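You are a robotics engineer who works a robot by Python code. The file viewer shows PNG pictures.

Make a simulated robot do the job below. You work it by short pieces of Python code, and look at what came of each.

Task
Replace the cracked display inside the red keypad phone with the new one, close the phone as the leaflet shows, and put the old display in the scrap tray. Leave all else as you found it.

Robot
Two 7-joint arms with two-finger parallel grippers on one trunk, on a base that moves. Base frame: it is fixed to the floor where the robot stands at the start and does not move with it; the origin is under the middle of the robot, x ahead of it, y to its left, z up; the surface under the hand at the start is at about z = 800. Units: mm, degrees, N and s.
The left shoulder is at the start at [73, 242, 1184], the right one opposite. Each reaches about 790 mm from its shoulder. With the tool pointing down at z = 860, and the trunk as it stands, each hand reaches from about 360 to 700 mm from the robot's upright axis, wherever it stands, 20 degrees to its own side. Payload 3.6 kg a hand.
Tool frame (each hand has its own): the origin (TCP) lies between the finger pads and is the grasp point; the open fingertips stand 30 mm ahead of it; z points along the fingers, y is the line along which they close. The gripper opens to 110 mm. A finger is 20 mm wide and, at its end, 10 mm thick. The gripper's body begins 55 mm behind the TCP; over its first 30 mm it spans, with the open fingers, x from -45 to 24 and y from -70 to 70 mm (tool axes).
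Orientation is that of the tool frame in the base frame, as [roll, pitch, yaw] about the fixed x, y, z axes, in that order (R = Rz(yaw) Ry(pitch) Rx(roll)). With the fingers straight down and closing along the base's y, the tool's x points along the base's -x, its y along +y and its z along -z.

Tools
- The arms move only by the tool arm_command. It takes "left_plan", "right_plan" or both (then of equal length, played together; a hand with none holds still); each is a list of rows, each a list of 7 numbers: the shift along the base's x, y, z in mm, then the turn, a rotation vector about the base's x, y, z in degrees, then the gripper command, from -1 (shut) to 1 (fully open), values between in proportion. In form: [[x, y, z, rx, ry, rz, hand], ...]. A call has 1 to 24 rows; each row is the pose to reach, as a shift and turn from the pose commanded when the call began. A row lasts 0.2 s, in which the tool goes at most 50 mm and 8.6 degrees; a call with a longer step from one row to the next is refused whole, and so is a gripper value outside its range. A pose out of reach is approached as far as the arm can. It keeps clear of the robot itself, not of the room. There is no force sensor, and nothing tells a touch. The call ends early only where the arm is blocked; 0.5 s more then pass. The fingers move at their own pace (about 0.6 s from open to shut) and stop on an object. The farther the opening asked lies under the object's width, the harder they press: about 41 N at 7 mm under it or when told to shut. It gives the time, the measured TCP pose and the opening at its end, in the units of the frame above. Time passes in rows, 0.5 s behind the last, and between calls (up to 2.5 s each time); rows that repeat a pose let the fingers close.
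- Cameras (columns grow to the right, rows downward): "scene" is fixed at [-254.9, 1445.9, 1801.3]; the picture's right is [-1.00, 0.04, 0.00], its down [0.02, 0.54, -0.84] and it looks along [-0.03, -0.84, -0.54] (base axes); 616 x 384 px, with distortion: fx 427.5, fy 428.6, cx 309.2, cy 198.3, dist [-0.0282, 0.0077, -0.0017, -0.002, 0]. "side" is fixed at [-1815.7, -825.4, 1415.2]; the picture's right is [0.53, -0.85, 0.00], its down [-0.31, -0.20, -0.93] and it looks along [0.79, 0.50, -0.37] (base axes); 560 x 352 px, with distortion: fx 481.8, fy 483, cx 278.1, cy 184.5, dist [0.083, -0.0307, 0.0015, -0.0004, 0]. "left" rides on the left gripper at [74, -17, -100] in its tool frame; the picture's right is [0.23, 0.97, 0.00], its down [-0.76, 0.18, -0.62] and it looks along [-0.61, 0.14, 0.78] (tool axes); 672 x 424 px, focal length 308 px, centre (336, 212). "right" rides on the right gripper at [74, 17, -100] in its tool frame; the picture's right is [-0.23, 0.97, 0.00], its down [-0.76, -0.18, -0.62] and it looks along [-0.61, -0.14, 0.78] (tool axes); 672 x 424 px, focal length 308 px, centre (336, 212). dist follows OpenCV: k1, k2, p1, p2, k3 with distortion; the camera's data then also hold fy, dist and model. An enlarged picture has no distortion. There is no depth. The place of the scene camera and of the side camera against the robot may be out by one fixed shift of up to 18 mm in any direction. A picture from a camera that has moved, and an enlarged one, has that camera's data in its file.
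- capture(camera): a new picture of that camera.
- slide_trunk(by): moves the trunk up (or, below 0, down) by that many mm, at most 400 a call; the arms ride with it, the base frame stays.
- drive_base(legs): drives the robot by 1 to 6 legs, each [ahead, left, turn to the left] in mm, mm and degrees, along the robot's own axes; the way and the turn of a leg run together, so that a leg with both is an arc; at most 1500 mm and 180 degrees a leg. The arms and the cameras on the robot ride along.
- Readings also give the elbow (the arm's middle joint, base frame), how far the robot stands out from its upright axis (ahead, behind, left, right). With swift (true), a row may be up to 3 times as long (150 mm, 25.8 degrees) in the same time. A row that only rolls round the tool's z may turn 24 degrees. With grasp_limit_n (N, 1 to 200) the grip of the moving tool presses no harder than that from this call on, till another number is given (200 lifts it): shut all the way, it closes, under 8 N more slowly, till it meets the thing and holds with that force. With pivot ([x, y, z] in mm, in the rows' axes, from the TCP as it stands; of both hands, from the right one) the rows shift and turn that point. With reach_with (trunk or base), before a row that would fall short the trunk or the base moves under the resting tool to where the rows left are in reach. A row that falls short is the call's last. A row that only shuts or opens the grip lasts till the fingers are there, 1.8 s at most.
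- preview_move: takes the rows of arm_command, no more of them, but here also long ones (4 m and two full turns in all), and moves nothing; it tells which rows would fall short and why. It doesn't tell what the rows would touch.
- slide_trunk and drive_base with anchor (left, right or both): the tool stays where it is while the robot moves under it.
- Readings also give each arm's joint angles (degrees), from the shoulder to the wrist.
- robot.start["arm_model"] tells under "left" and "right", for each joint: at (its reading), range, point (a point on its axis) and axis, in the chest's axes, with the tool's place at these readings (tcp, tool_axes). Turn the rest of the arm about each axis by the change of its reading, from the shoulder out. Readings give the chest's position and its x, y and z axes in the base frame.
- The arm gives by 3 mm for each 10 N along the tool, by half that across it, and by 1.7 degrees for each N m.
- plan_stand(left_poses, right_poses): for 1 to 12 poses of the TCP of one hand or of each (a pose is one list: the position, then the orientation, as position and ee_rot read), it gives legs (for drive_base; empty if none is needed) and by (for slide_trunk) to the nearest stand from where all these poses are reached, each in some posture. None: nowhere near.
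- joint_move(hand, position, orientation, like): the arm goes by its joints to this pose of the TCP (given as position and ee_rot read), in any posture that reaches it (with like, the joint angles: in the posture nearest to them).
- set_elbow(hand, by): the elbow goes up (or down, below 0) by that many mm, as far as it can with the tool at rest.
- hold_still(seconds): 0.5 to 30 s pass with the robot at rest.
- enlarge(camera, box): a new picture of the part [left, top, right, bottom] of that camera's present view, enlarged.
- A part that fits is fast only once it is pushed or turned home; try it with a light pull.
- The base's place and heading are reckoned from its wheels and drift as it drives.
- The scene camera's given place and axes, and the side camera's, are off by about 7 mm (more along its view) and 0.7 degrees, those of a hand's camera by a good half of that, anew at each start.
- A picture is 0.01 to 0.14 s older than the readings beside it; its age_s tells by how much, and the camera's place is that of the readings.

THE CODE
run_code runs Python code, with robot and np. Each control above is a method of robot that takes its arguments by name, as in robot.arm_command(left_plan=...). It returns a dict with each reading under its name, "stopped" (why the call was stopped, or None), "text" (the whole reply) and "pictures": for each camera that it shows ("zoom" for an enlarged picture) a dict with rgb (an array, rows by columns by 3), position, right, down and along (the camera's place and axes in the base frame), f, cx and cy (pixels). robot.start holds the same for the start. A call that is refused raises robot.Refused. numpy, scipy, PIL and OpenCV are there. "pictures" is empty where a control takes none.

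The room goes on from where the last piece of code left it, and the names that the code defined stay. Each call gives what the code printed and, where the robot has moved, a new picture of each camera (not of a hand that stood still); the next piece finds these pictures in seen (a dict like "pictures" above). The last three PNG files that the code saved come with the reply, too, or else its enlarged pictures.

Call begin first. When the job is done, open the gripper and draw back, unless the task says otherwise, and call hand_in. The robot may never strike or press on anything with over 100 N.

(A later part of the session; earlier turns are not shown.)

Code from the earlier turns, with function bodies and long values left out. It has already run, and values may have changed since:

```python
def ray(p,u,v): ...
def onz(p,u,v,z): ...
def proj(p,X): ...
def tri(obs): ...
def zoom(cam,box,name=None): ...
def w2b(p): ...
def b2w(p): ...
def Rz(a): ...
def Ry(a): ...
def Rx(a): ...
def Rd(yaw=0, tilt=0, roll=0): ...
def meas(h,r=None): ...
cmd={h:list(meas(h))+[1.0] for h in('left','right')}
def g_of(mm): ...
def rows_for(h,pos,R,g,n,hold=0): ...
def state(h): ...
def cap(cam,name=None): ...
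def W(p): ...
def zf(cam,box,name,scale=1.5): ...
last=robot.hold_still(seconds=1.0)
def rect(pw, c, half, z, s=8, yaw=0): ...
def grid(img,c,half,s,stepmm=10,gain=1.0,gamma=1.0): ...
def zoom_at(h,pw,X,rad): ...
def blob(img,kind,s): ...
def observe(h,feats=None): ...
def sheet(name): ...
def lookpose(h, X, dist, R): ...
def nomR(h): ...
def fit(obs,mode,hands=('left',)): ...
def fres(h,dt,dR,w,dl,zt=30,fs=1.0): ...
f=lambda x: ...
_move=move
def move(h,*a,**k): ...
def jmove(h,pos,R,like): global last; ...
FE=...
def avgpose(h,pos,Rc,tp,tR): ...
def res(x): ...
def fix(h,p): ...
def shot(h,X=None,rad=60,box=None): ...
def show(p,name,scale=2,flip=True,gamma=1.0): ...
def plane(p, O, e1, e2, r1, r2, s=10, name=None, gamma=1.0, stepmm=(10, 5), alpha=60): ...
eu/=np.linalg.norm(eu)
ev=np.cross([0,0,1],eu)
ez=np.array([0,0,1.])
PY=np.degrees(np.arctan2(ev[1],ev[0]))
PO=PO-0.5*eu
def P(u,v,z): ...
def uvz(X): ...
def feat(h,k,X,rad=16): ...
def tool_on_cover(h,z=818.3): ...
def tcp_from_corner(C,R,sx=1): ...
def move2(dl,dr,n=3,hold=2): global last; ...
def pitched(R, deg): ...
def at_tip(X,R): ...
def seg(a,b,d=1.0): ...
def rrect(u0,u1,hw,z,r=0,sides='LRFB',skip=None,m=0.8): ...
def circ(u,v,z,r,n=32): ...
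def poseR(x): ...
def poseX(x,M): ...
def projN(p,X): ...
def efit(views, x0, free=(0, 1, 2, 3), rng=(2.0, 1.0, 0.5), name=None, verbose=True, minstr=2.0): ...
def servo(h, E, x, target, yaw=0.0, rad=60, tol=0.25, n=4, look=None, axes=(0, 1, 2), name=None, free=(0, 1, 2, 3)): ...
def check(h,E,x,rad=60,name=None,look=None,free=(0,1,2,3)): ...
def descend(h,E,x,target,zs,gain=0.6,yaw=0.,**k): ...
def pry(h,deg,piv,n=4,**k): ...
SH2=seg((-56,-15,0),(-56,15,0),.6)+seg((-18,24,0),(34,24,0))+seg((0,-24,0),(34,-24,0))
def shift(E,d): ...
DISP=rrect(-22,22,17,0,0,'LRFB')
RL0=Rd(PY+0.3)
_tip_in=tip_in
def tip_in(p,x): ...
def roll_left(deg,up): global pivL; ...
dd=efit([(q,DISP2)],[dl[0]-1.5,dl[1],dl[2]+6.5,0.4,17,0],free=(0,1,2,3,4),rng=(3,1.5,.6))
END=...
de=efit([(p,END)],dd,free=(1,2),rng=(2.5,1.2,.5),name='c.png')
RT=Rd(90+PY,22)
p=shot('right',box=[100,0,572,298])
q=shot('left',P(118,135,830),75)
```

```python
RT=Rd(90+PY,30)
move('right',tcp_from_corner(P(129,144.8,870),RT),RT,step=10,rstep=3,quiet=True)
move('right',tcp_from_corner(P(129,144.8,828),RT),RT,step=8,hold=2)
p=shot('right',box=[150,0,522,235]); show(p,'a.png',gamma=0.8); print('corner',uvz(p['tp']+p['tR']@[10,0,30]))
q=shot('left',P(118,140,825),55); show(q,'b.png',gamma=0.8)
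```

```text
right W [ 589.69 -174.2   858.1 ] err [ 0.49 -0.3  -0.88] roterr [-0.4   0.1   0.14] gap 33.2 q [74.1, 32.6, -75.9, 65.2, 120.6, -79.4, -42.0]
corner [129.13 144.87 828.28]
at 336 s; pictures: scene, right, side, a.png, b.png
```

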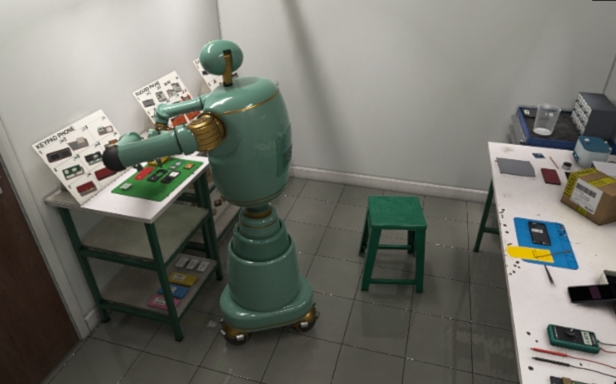

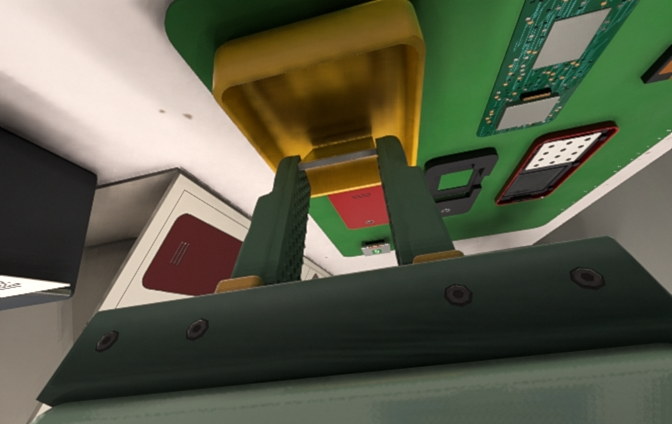

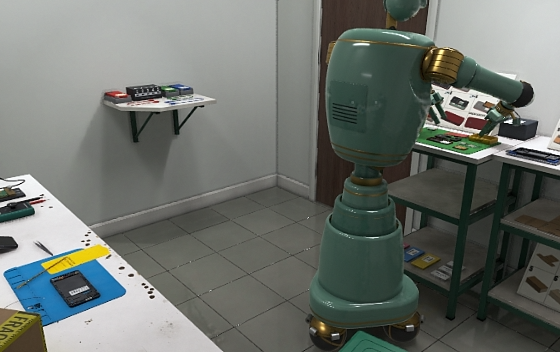

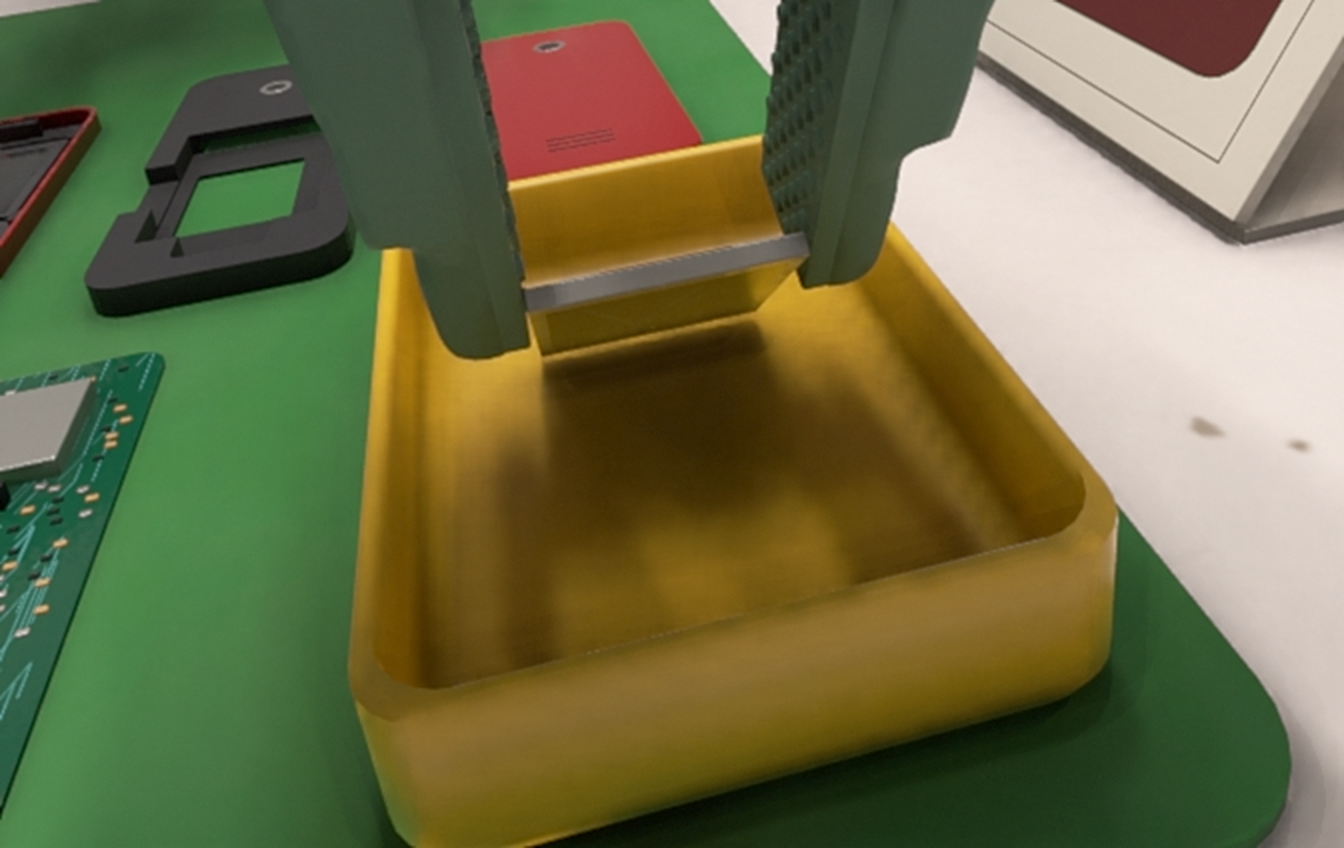

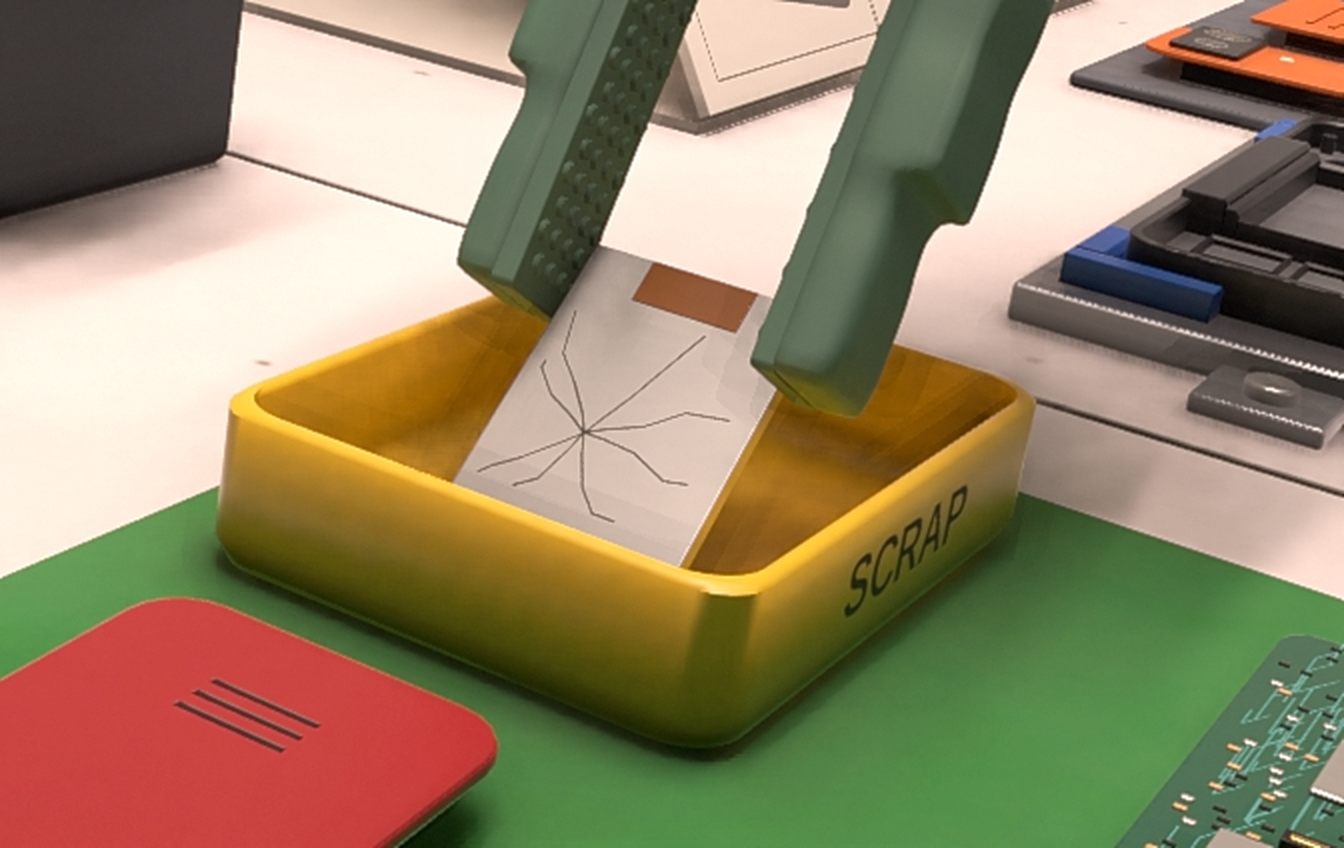

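```python
move('right',d=-3*ez,step=1,hold=1,grasp_limit_n=5,quiet=True)
move('right',d=-8*ez+4*eu,step=1.2,hold=1,quiet=True)
move('right',d=-7.5*ez+2*eu,step=1.2,hold=2)
p=shot('right',box=[150,0,522,235]); show(p,'a.png',gamma=0.8); print('corner',uvz(p['tp']+p['tR']@[10,0,30]))
q=shot('left',P(118,140,825),55); show(q,'b.png',gamma=0.8)
```

```text
right W [ 589.02 -179.89  841.5 ] err [0.02 0.01 1.02] roterr [-0.2   0.09  0.04] gap 33.2 q [72.2, 32.2, -75.2, 63.0, 120.0, -78.4, -44.8]
corner [135.02 144.57 810.49]
at 341 s; pictures: scene, right, side, a.png, b.png
```

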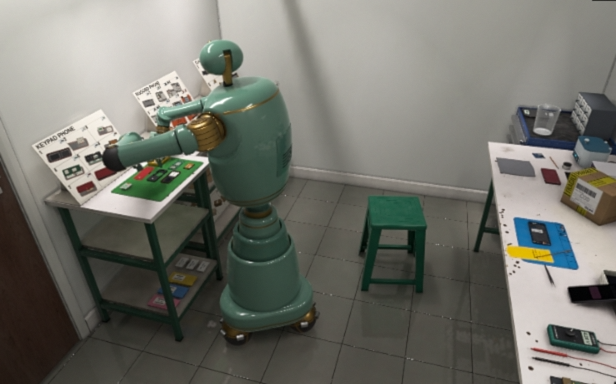

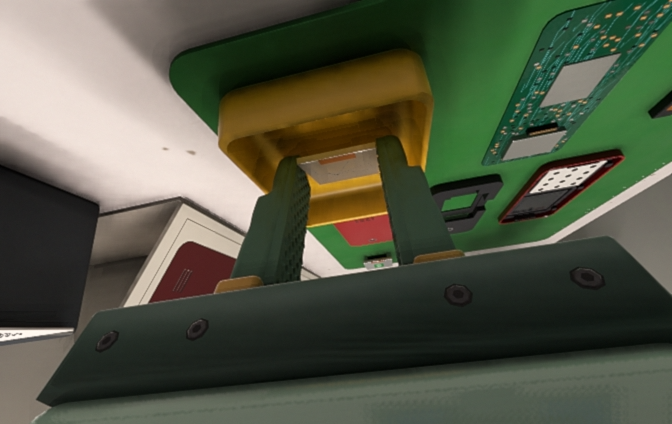

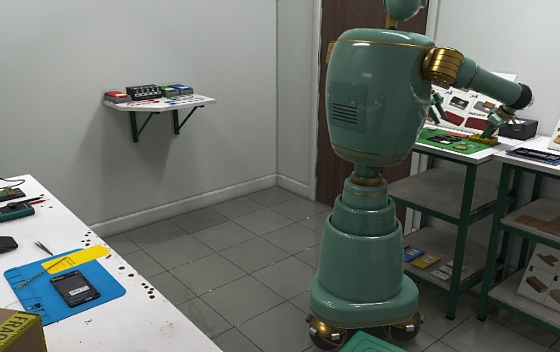

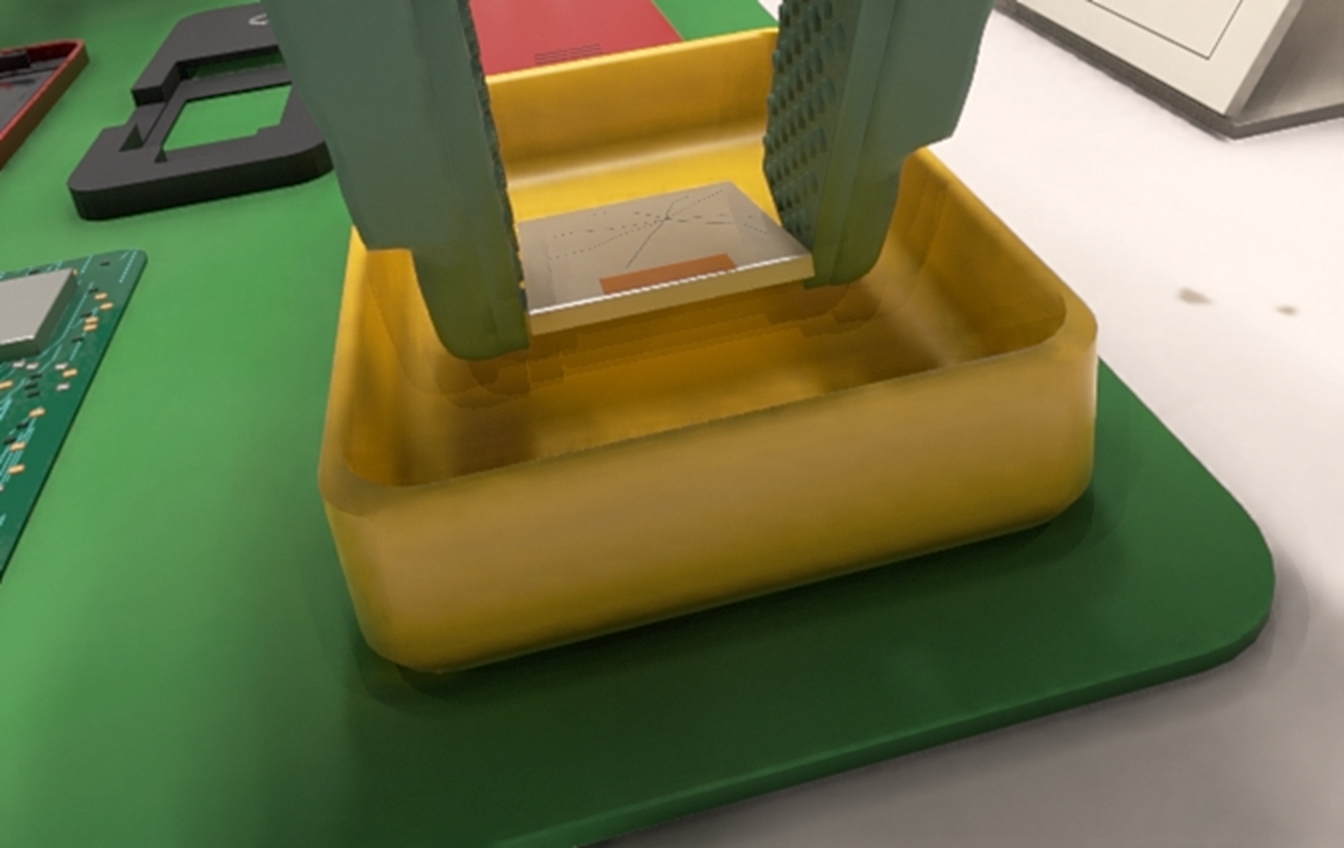

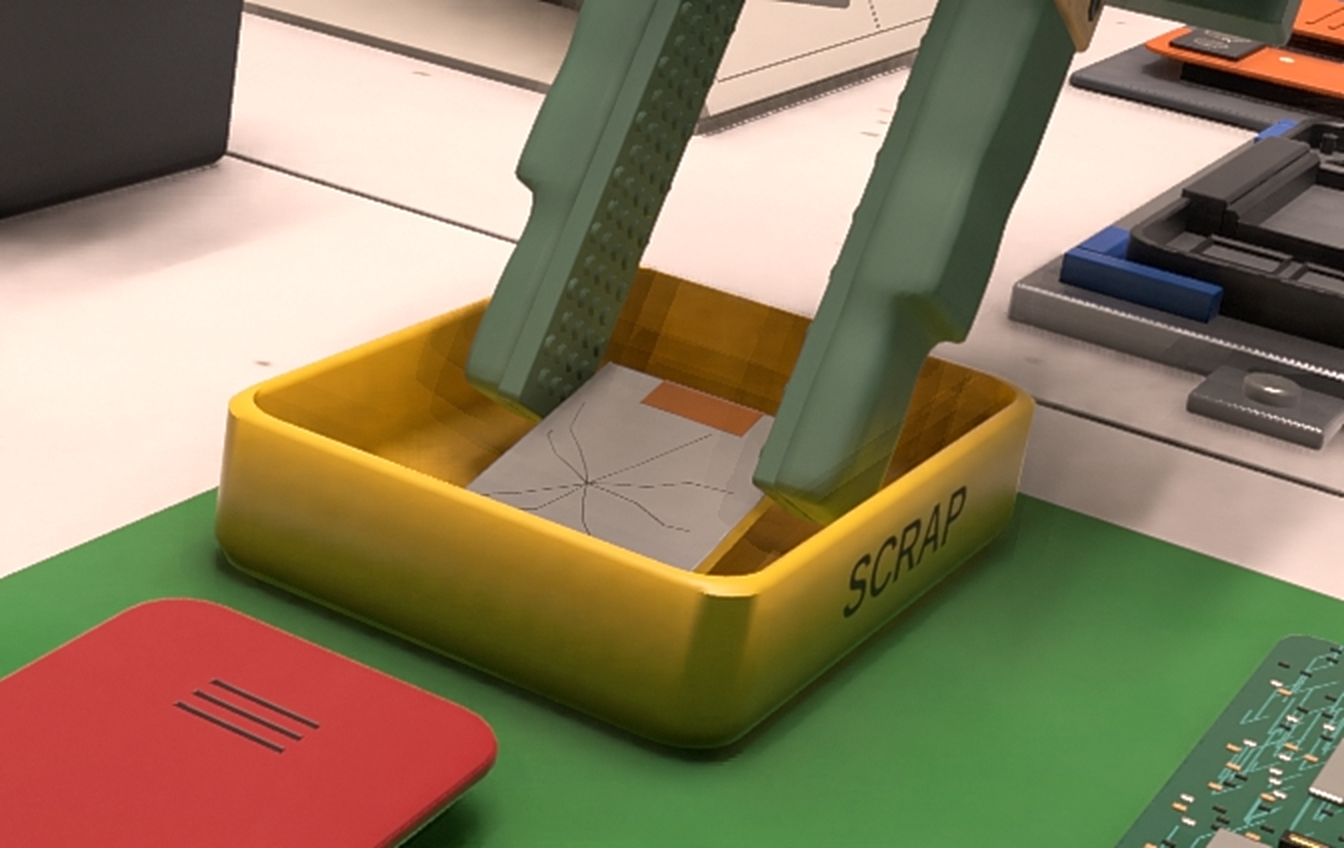

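```python
move('right',d=-2*ez,step=1,hold=1,quiet=True)
move('right',gap=37.5,hold=4,grasp_limit_n=12)
move('right',d=-60*cmd['right'][1][:,2],step=8,quiet=True)
p=shot('right',box=[150,0,522,235]); show(p,'a.png',gamma=0.8)
print(uvz(FE['tab']),uvz(FE['label']))
move('right',P(90,40,930),Rd(90+PY,10),step=20,gap=90,quiet=True)
move('left',P(-128,135,885),Rd(PY,0),step=15,hold=2)
q=shot('left',P(-132,144,813),40)
nd=efit([(q,DISP)],[-132.5,144.5,813.7,0],rng=(4,2,1,.5),name='b.png'); print(tip_in(q,nd))
```

```text
right W [ 589.12 -179.22  838.1 ] err [ 0.12  0.67 -0.38] roterr [-0.29  0.36  0.09] gap 39.0 q [72.1, 31.7, -75.1, 62.1, 120.2, -78.6, -45.3]
[-116.48  144.82  813.82] [-138.94  144.72  813.8 ]
left W [586.48  89.41 885.7 ] err [-2.06 -0.21  0.7 ] roterr [-0.3   0.01  0.19] gap 110.3 q [97.4, 12.5, -111.1, 62.8, 123.5, -83.5, 71.5]
fit [-134.87  145.03  813.01    0.06    0.      0.  ] n 176 / 176 inl 175 med 0.026
[  8.34 -11.45  43.03   0.08   0.26   0.06]
at 350 s; pictures: scene, right, left, side, a.png, b.png
```

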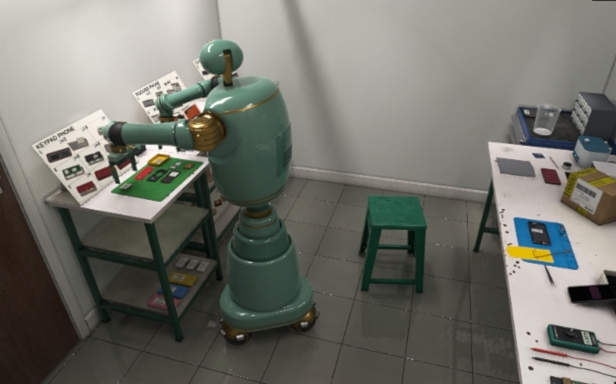

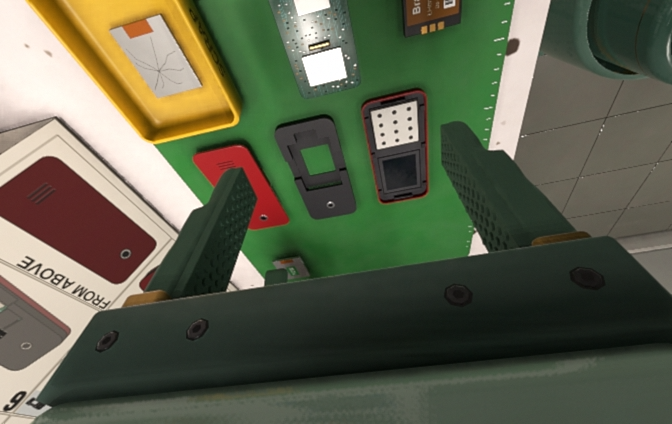

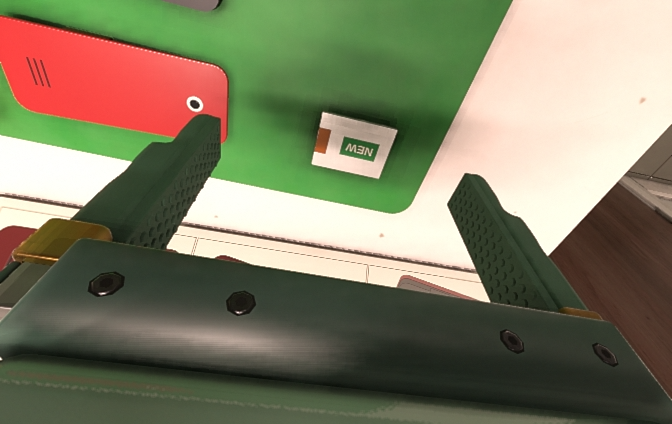

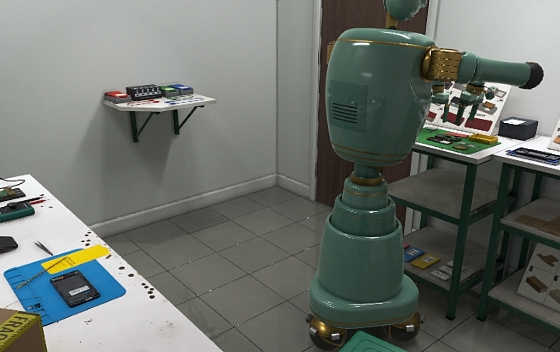

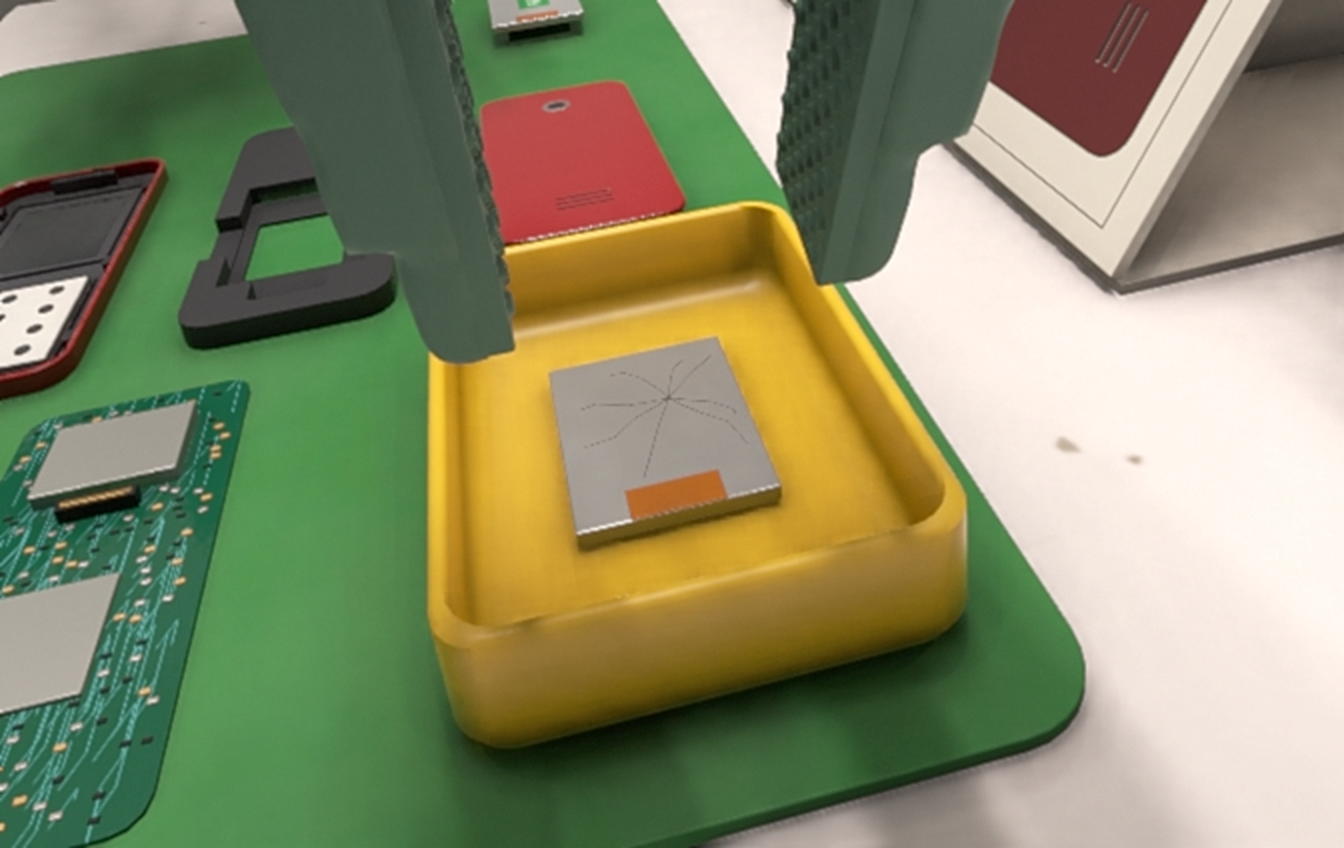

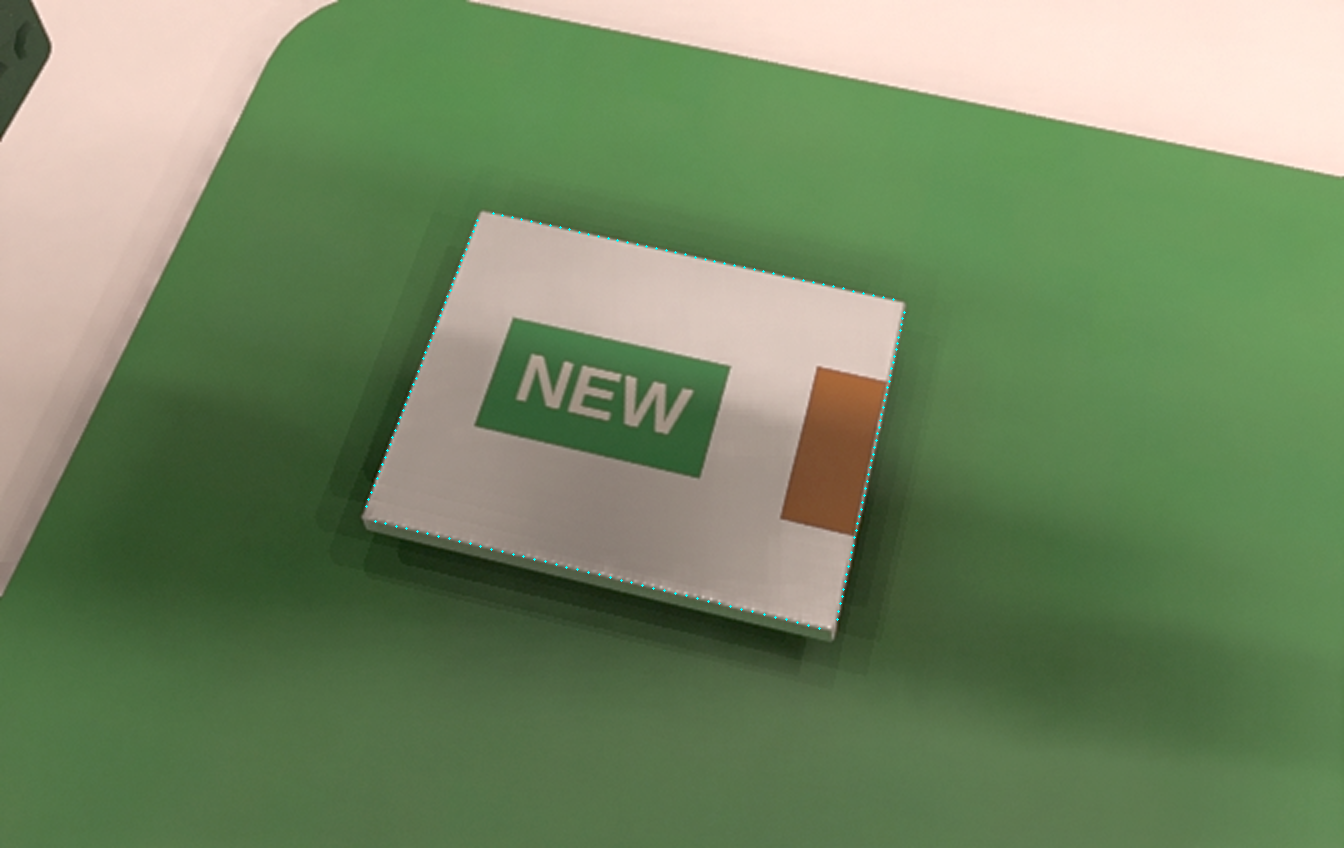

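```python
RLg=Rd(-90+PY)
move('left',P(-117,145,885),RLg,step=15,gap=44,hold=1)
move('left',P(-117,145,852),step=8,hold=2)
NEWD=rrect(-22,22,17,0,0,'LRFB')
NEW3=seg((-22,-16,0),(-22,16,0),.6)+seg((-21,17,0),(2,17,0),.7)+seg((-21,-17,0),(2,-17,0),.7)+seg((15,-7.5,0.05),(15,7.5,0.05),.5)+seg((22,-12,0),(22,12,0),.6)
nd,t,q=descend('left',NEW3,nd,(18,0),[3.0,-2.0],rad=34,name='a.png',look=(-130,145,813))
```

```text
left W [596.51  78.58 885.2 ] err [-1.64  0.3   0.2 ] roterr [0.01 0.2  0.09] gap 65.2 q [90.9, 10.1, -98.8, 56.2, 117.1, -92.8, -17.0]
left W [597.61  77.46 851.9 ] err [-0.54 -0.82 -0.1 ] roterr [ 0.31  0.29 -0.11] gap 44.0 q [87.2, 8.5, -98.7, 52.4, 113.9, -89.9, -19.9]
  part [-134.88  145.22  812.83    0.16    0.      0.  ] tip [19.18 -1.06  9.3  -0.22 -0.24 -0.33]
  part [-134.4   145.51  812.95    0.19    0.      0.  ] tip [17.44 -1.04  3.42 -0.22 -0.25 -0.34]
  part [-134.66  144.52  812.56    0.27    0.      0.  ] tip [17.13 -0.17 -1.93  0.29 -0.22 -0.57]
at 358 s; pictures: scene, left, side, a.png
```

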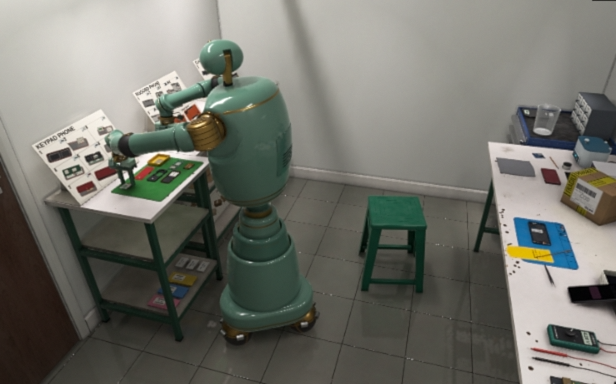

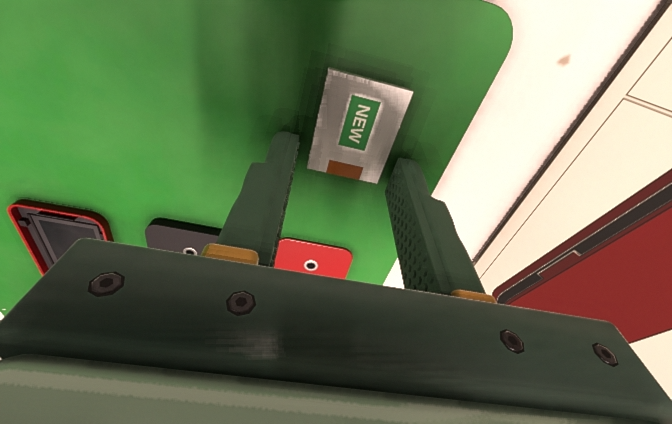

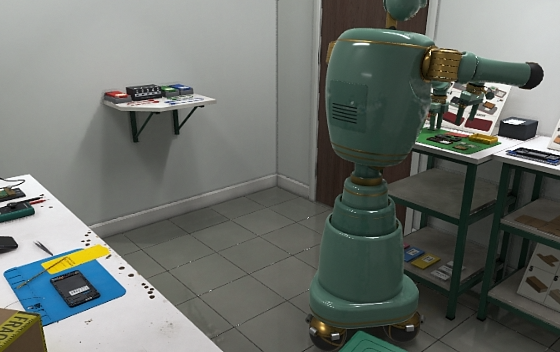

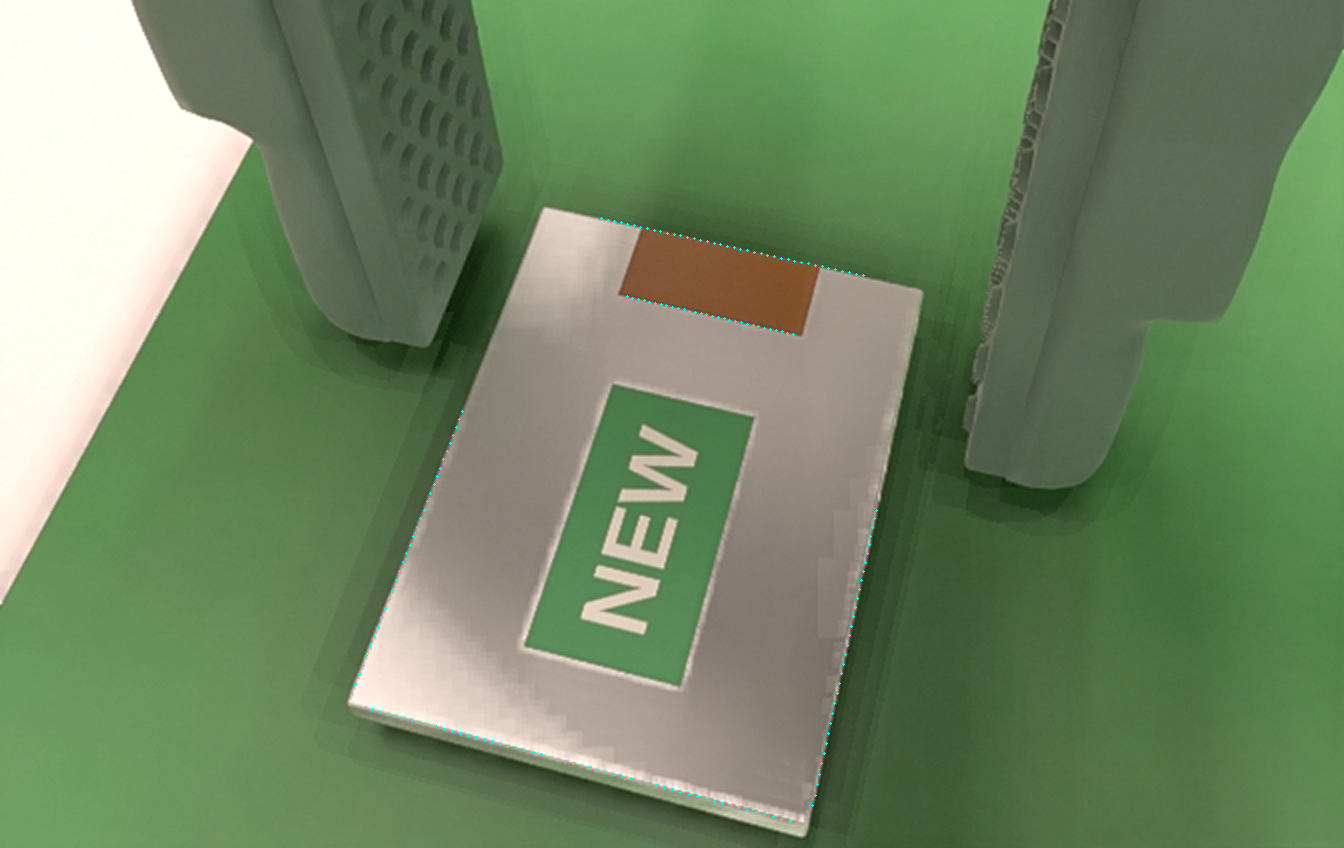

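```python
move('left',d=0.6*eu+0.2*ez,hold=1,quiet=True)
move('left',gap=0,hold=9,grasp_limit_n=7)
move('left',gap=0,hold=2,grasp_limit_n=12,quiet=True)
nd,t,q=check('left',NEW3,nd,rad=34,look=(-130,145,813))
move('left',d=5*ez,step=1.5,quiet=True)
move('left',d=25*ez,step=6,hold=1,quiet=True)
nd2=nd.copy(); nd2[2]+=30
nd2,t,q=check('left',NEW3,nd2,rad=34,name='a.png',free=(0,1,2,3,4))
move('left',P(-2,2,872),step=15,hold=1)
move('right',P(95,2,858),Rd(90+PY+0.4,50),step=15,gap=100,hold=2)
p=shot('right',P(-5,2,828),36); show(p,'b.png',gamma=0.7)
```

```text
left W [597.68  77.91 840.7 ] err [-1.72 -0.11  0.22] roterr [0.11 0.2  0.23] gap 33.7 q [85.9, 8.2, -98.5, 51.2, 112.6, -88.6, -20.7]
  part [-135.94  144.19  813.1     2.93    0.      0.  ] tip [19.16 -0.21 -2.42 -2.37 -0.05 -0.2 ]
  part [-134.35  144.63  842.02    2.89   -0.39    0.  ] tip [19.2  -0.17 -2.33 -2.34  0.29 -0.21]
left W [449.42 -31.78 870.7 ] err [-1.83 -0.08 -1.3 ] roterr [0.11 0.2  0.23] gap 33.3 q [92.6, 5.5, -105.2, 86.4, 110.9, -88.2, 17.1]
right W [ 447.99 -128.35  857.1 ] err [ 0.1   0.29 -0.9 ] roterr [ 0.1  -0.07  0.01] gap 100.1 q [55.2, 50.5, -70.6, 101.9, 117.7, -54.5, -45.8]
at 370 s; pictures: scene, right, left, side, a.png, b.png
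```

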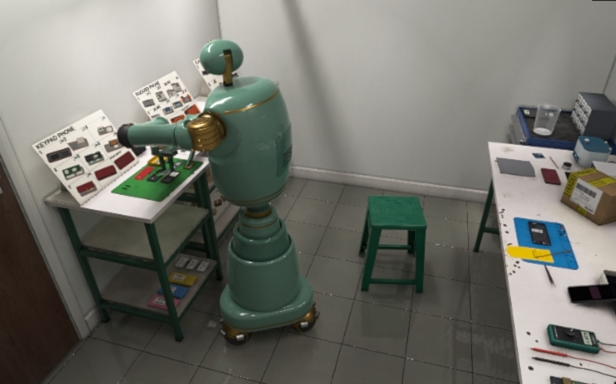

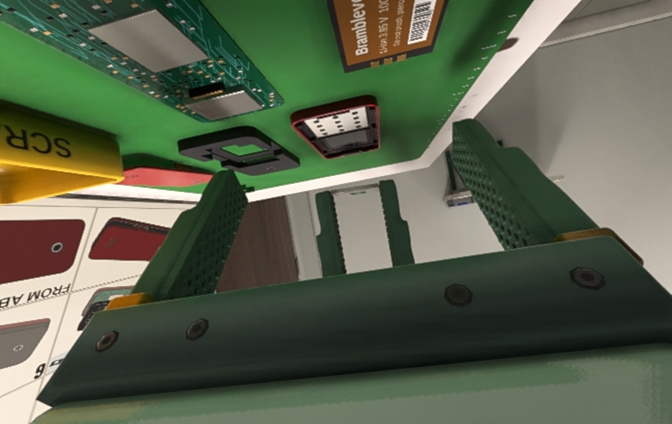

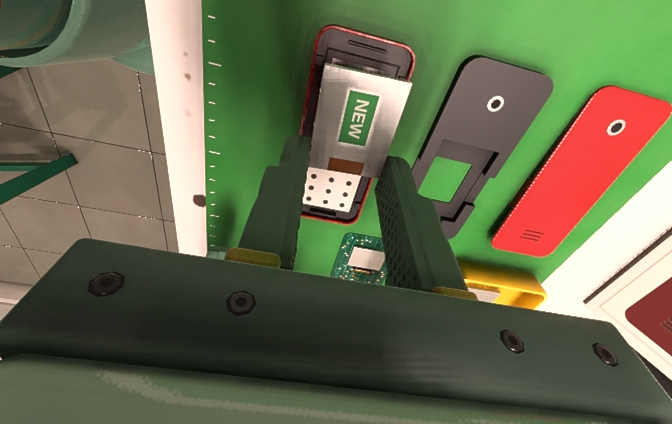

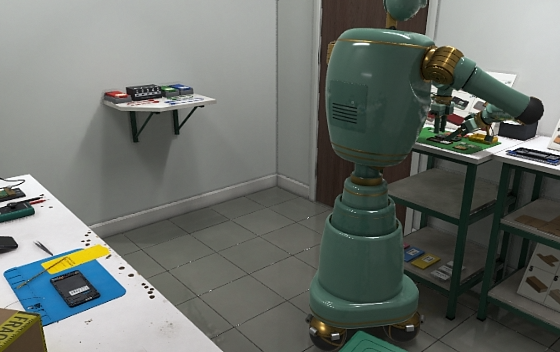

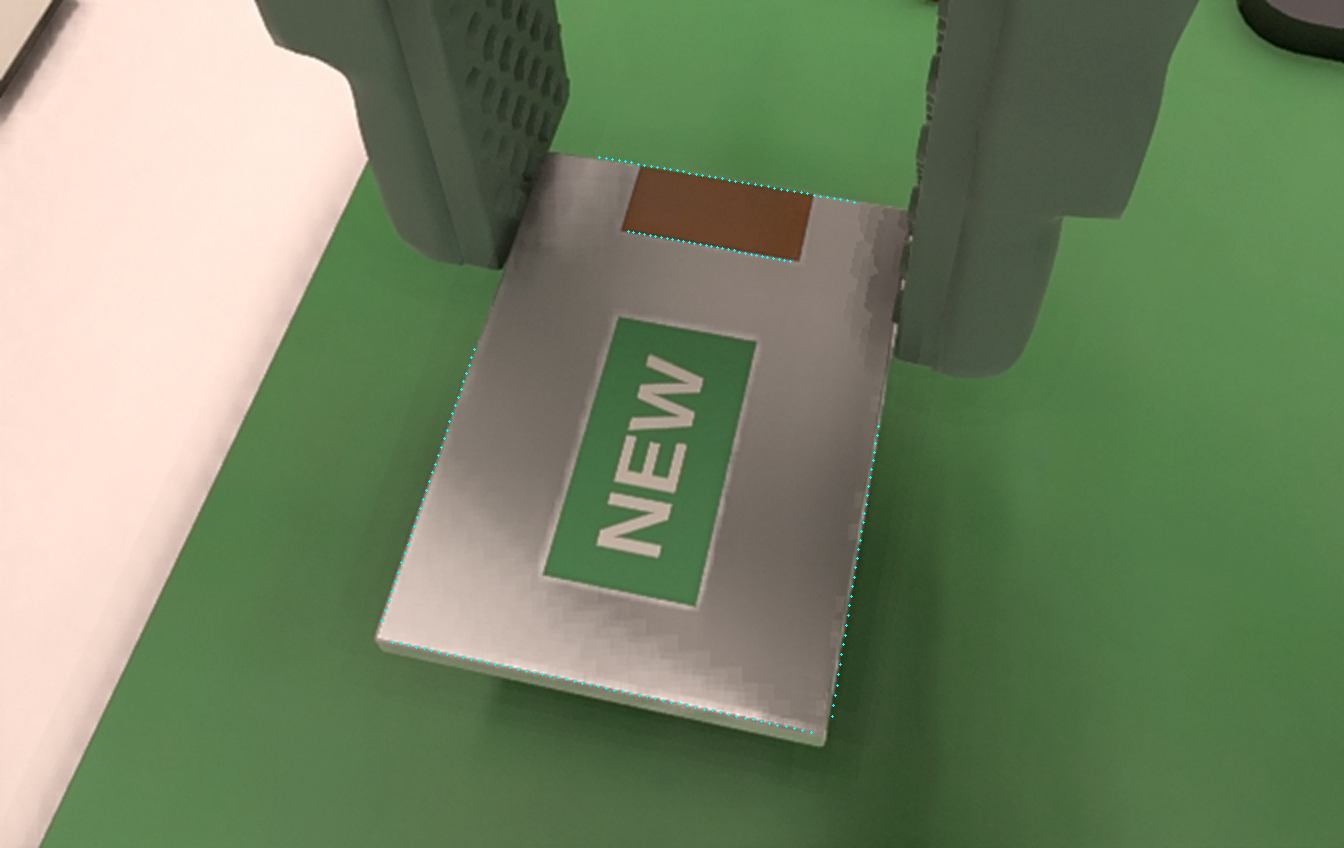

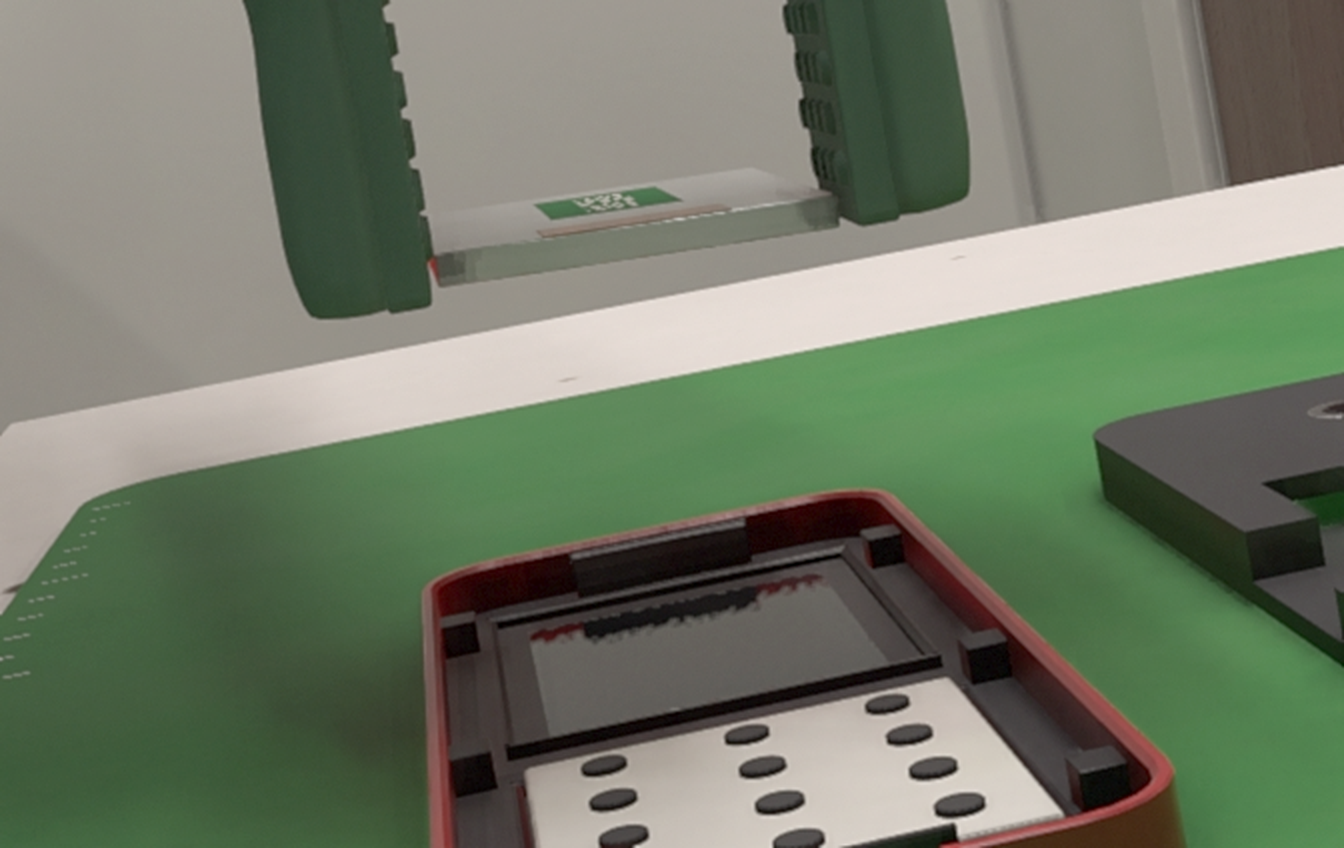

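```python
import inspect
pl=shot('left'); pr=shot('right')
show(pl,'l.png',1.6,gamma=.8); show(pr,'r.png',1.6,gamma=.8)
for n in ['NEW3','SH2','DISP2','DISP']:
    E=globals()[n]; M=np.array([e[0] for e in E]); print(n,len(M),M.min(0),M.max(0))
print(uvz(cmd['left'][0]), uvz(meas('left')[0]))
zoom('side',[400,100,480,150],'s.png')
```

```text
NEW3 187 [-22. -17.   0.] [22.   17.    0.05]
SH2 136 [-56. -24.   0.] [33.5 24.   0. ]
DISP2 171 [-22. -17.   0.] [22.   17.    0.05]
DISP 176 [-22. -17.   0.] [22. 17.  0.]
[ -2.   2. 872.] [ -1.96   0.45 871.  ]
at 370 s; pictures: l.png, r.png, s.png
```

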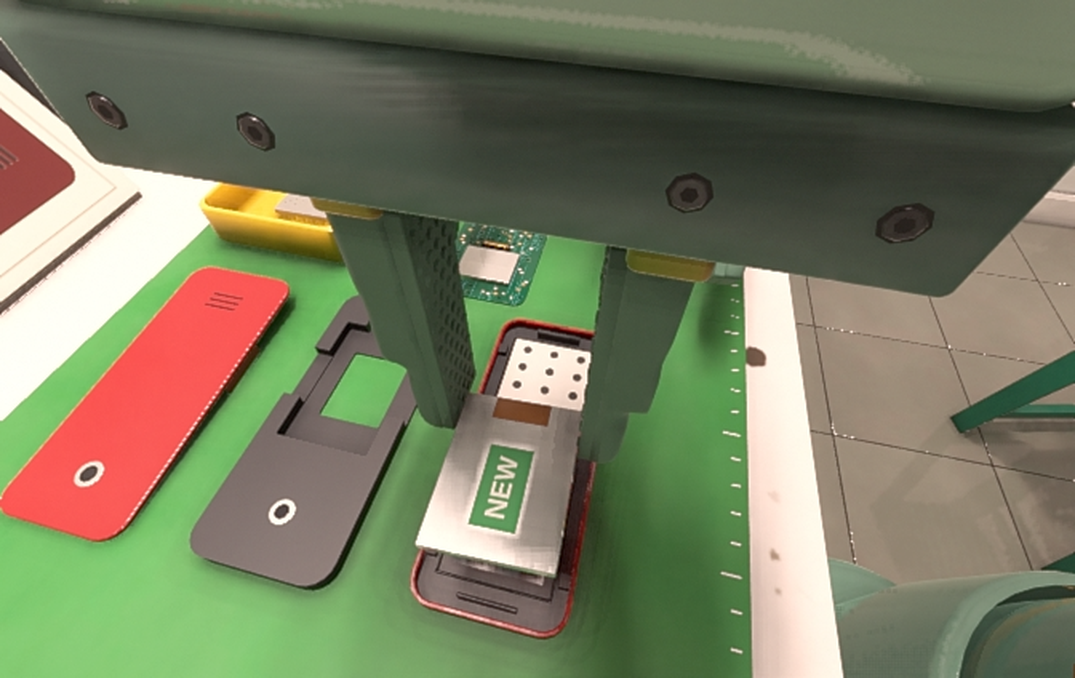

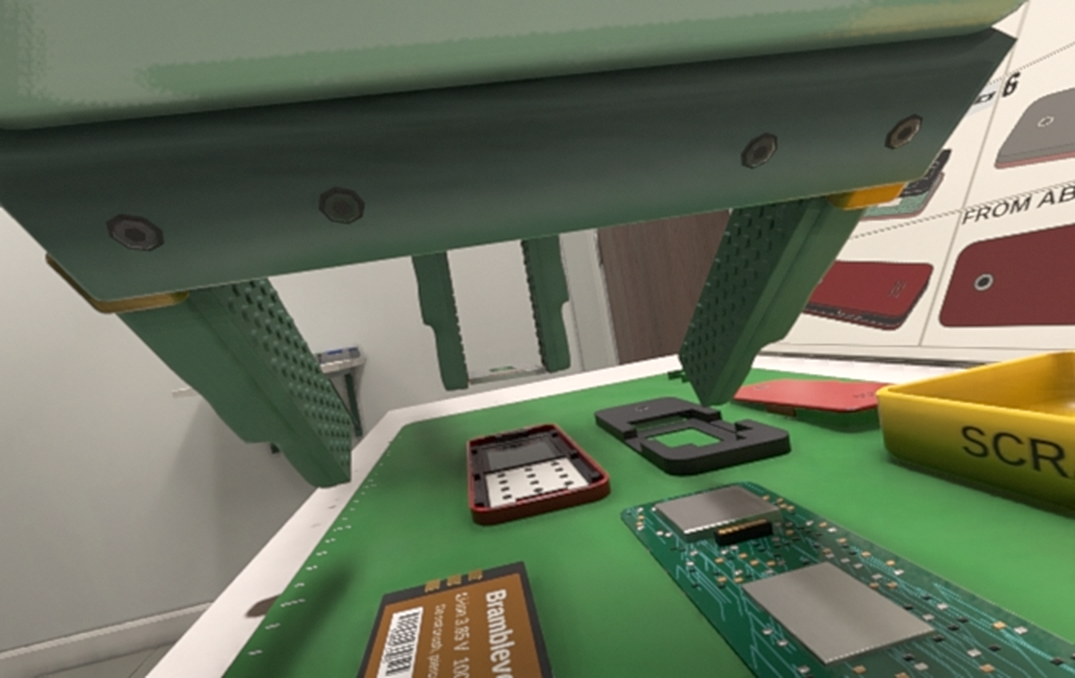

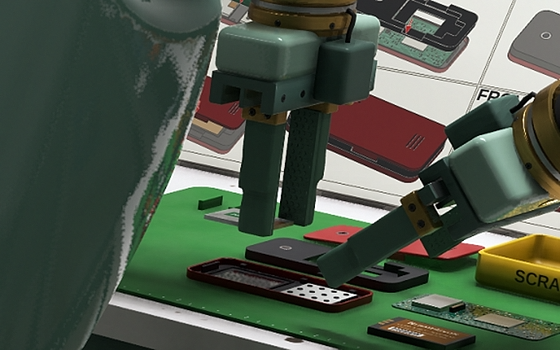

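```python
p=shot('left',P(-22,2,843),38)
xd=efit([(p,NEW3)],(-21.2,0.6,843.4,2.3),free=(0,1,2,3),name='a.png'); print(tip_in(p,xd))
xd6=efit([(p,NEW3)],xd,free=(0,1,2,3,4,5),rng=(0.7,0.4)); print(tip_in(p,xd6))
p2=shot('left',P(-20,2,809),62)
xs=efit([(p2,SH2)],(4,1.8,809.3,0.4),name='b.png'); print(tip_in(p2,xs))
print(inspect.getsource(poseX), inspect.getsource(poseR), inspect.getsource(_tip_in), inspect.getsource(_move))
```

```text
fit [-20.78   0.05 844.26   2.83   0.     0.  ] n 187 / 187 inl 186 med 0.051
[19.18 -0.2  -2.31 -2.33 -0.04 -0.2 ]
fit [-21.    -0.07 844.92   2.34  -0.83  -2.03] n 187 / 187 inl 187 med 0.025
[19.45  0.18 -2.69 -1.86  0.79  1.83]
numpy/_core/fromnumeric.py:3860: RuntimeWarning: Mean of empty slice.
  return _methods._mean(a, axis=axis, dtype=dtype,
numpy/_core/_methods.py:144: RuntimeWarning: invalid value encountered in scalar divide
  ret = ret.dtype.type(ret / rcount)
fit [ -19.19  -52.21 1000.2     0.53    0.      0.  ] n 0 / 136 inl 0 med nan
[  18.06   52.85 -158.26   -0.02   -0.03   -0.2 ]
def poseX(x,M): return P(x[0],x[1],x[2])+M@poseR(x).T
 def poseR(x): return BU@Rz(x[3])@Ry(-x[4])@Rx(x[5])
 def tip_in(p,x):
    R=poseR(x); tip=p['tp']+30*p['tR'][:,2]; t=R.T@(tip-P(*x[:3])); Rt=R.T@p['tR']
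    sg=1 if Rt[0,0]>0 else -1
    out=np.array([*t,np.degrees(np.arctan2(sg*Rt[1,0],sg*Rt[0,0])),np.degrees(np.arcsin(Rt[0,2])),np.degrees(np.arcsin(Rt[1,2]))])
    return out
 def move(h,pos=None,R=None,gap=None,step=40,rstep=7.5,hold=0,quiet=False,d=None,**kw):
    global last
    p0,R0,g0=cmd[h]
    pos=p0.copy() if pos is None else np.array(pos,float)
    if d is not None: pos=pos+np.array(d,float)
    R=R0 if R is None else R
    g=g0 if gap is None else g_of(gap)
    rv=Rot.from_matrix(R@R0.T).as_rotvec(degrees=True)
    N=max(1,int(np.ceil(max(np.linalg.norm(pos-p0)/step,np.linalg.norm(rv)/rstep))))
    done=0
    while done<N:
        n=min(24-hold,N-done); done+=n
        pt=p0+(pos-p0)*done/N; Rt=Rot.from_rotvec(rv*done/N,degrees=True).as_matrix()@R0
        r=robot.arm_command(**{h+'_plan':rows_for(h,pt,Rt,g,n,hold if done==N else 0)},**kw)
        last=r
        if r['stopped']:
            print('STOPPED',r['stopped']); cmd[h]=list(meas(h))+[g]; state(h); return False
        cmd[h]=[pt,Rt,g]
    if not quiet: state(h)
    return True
at 370 s; pictures: a.png, b.png
```

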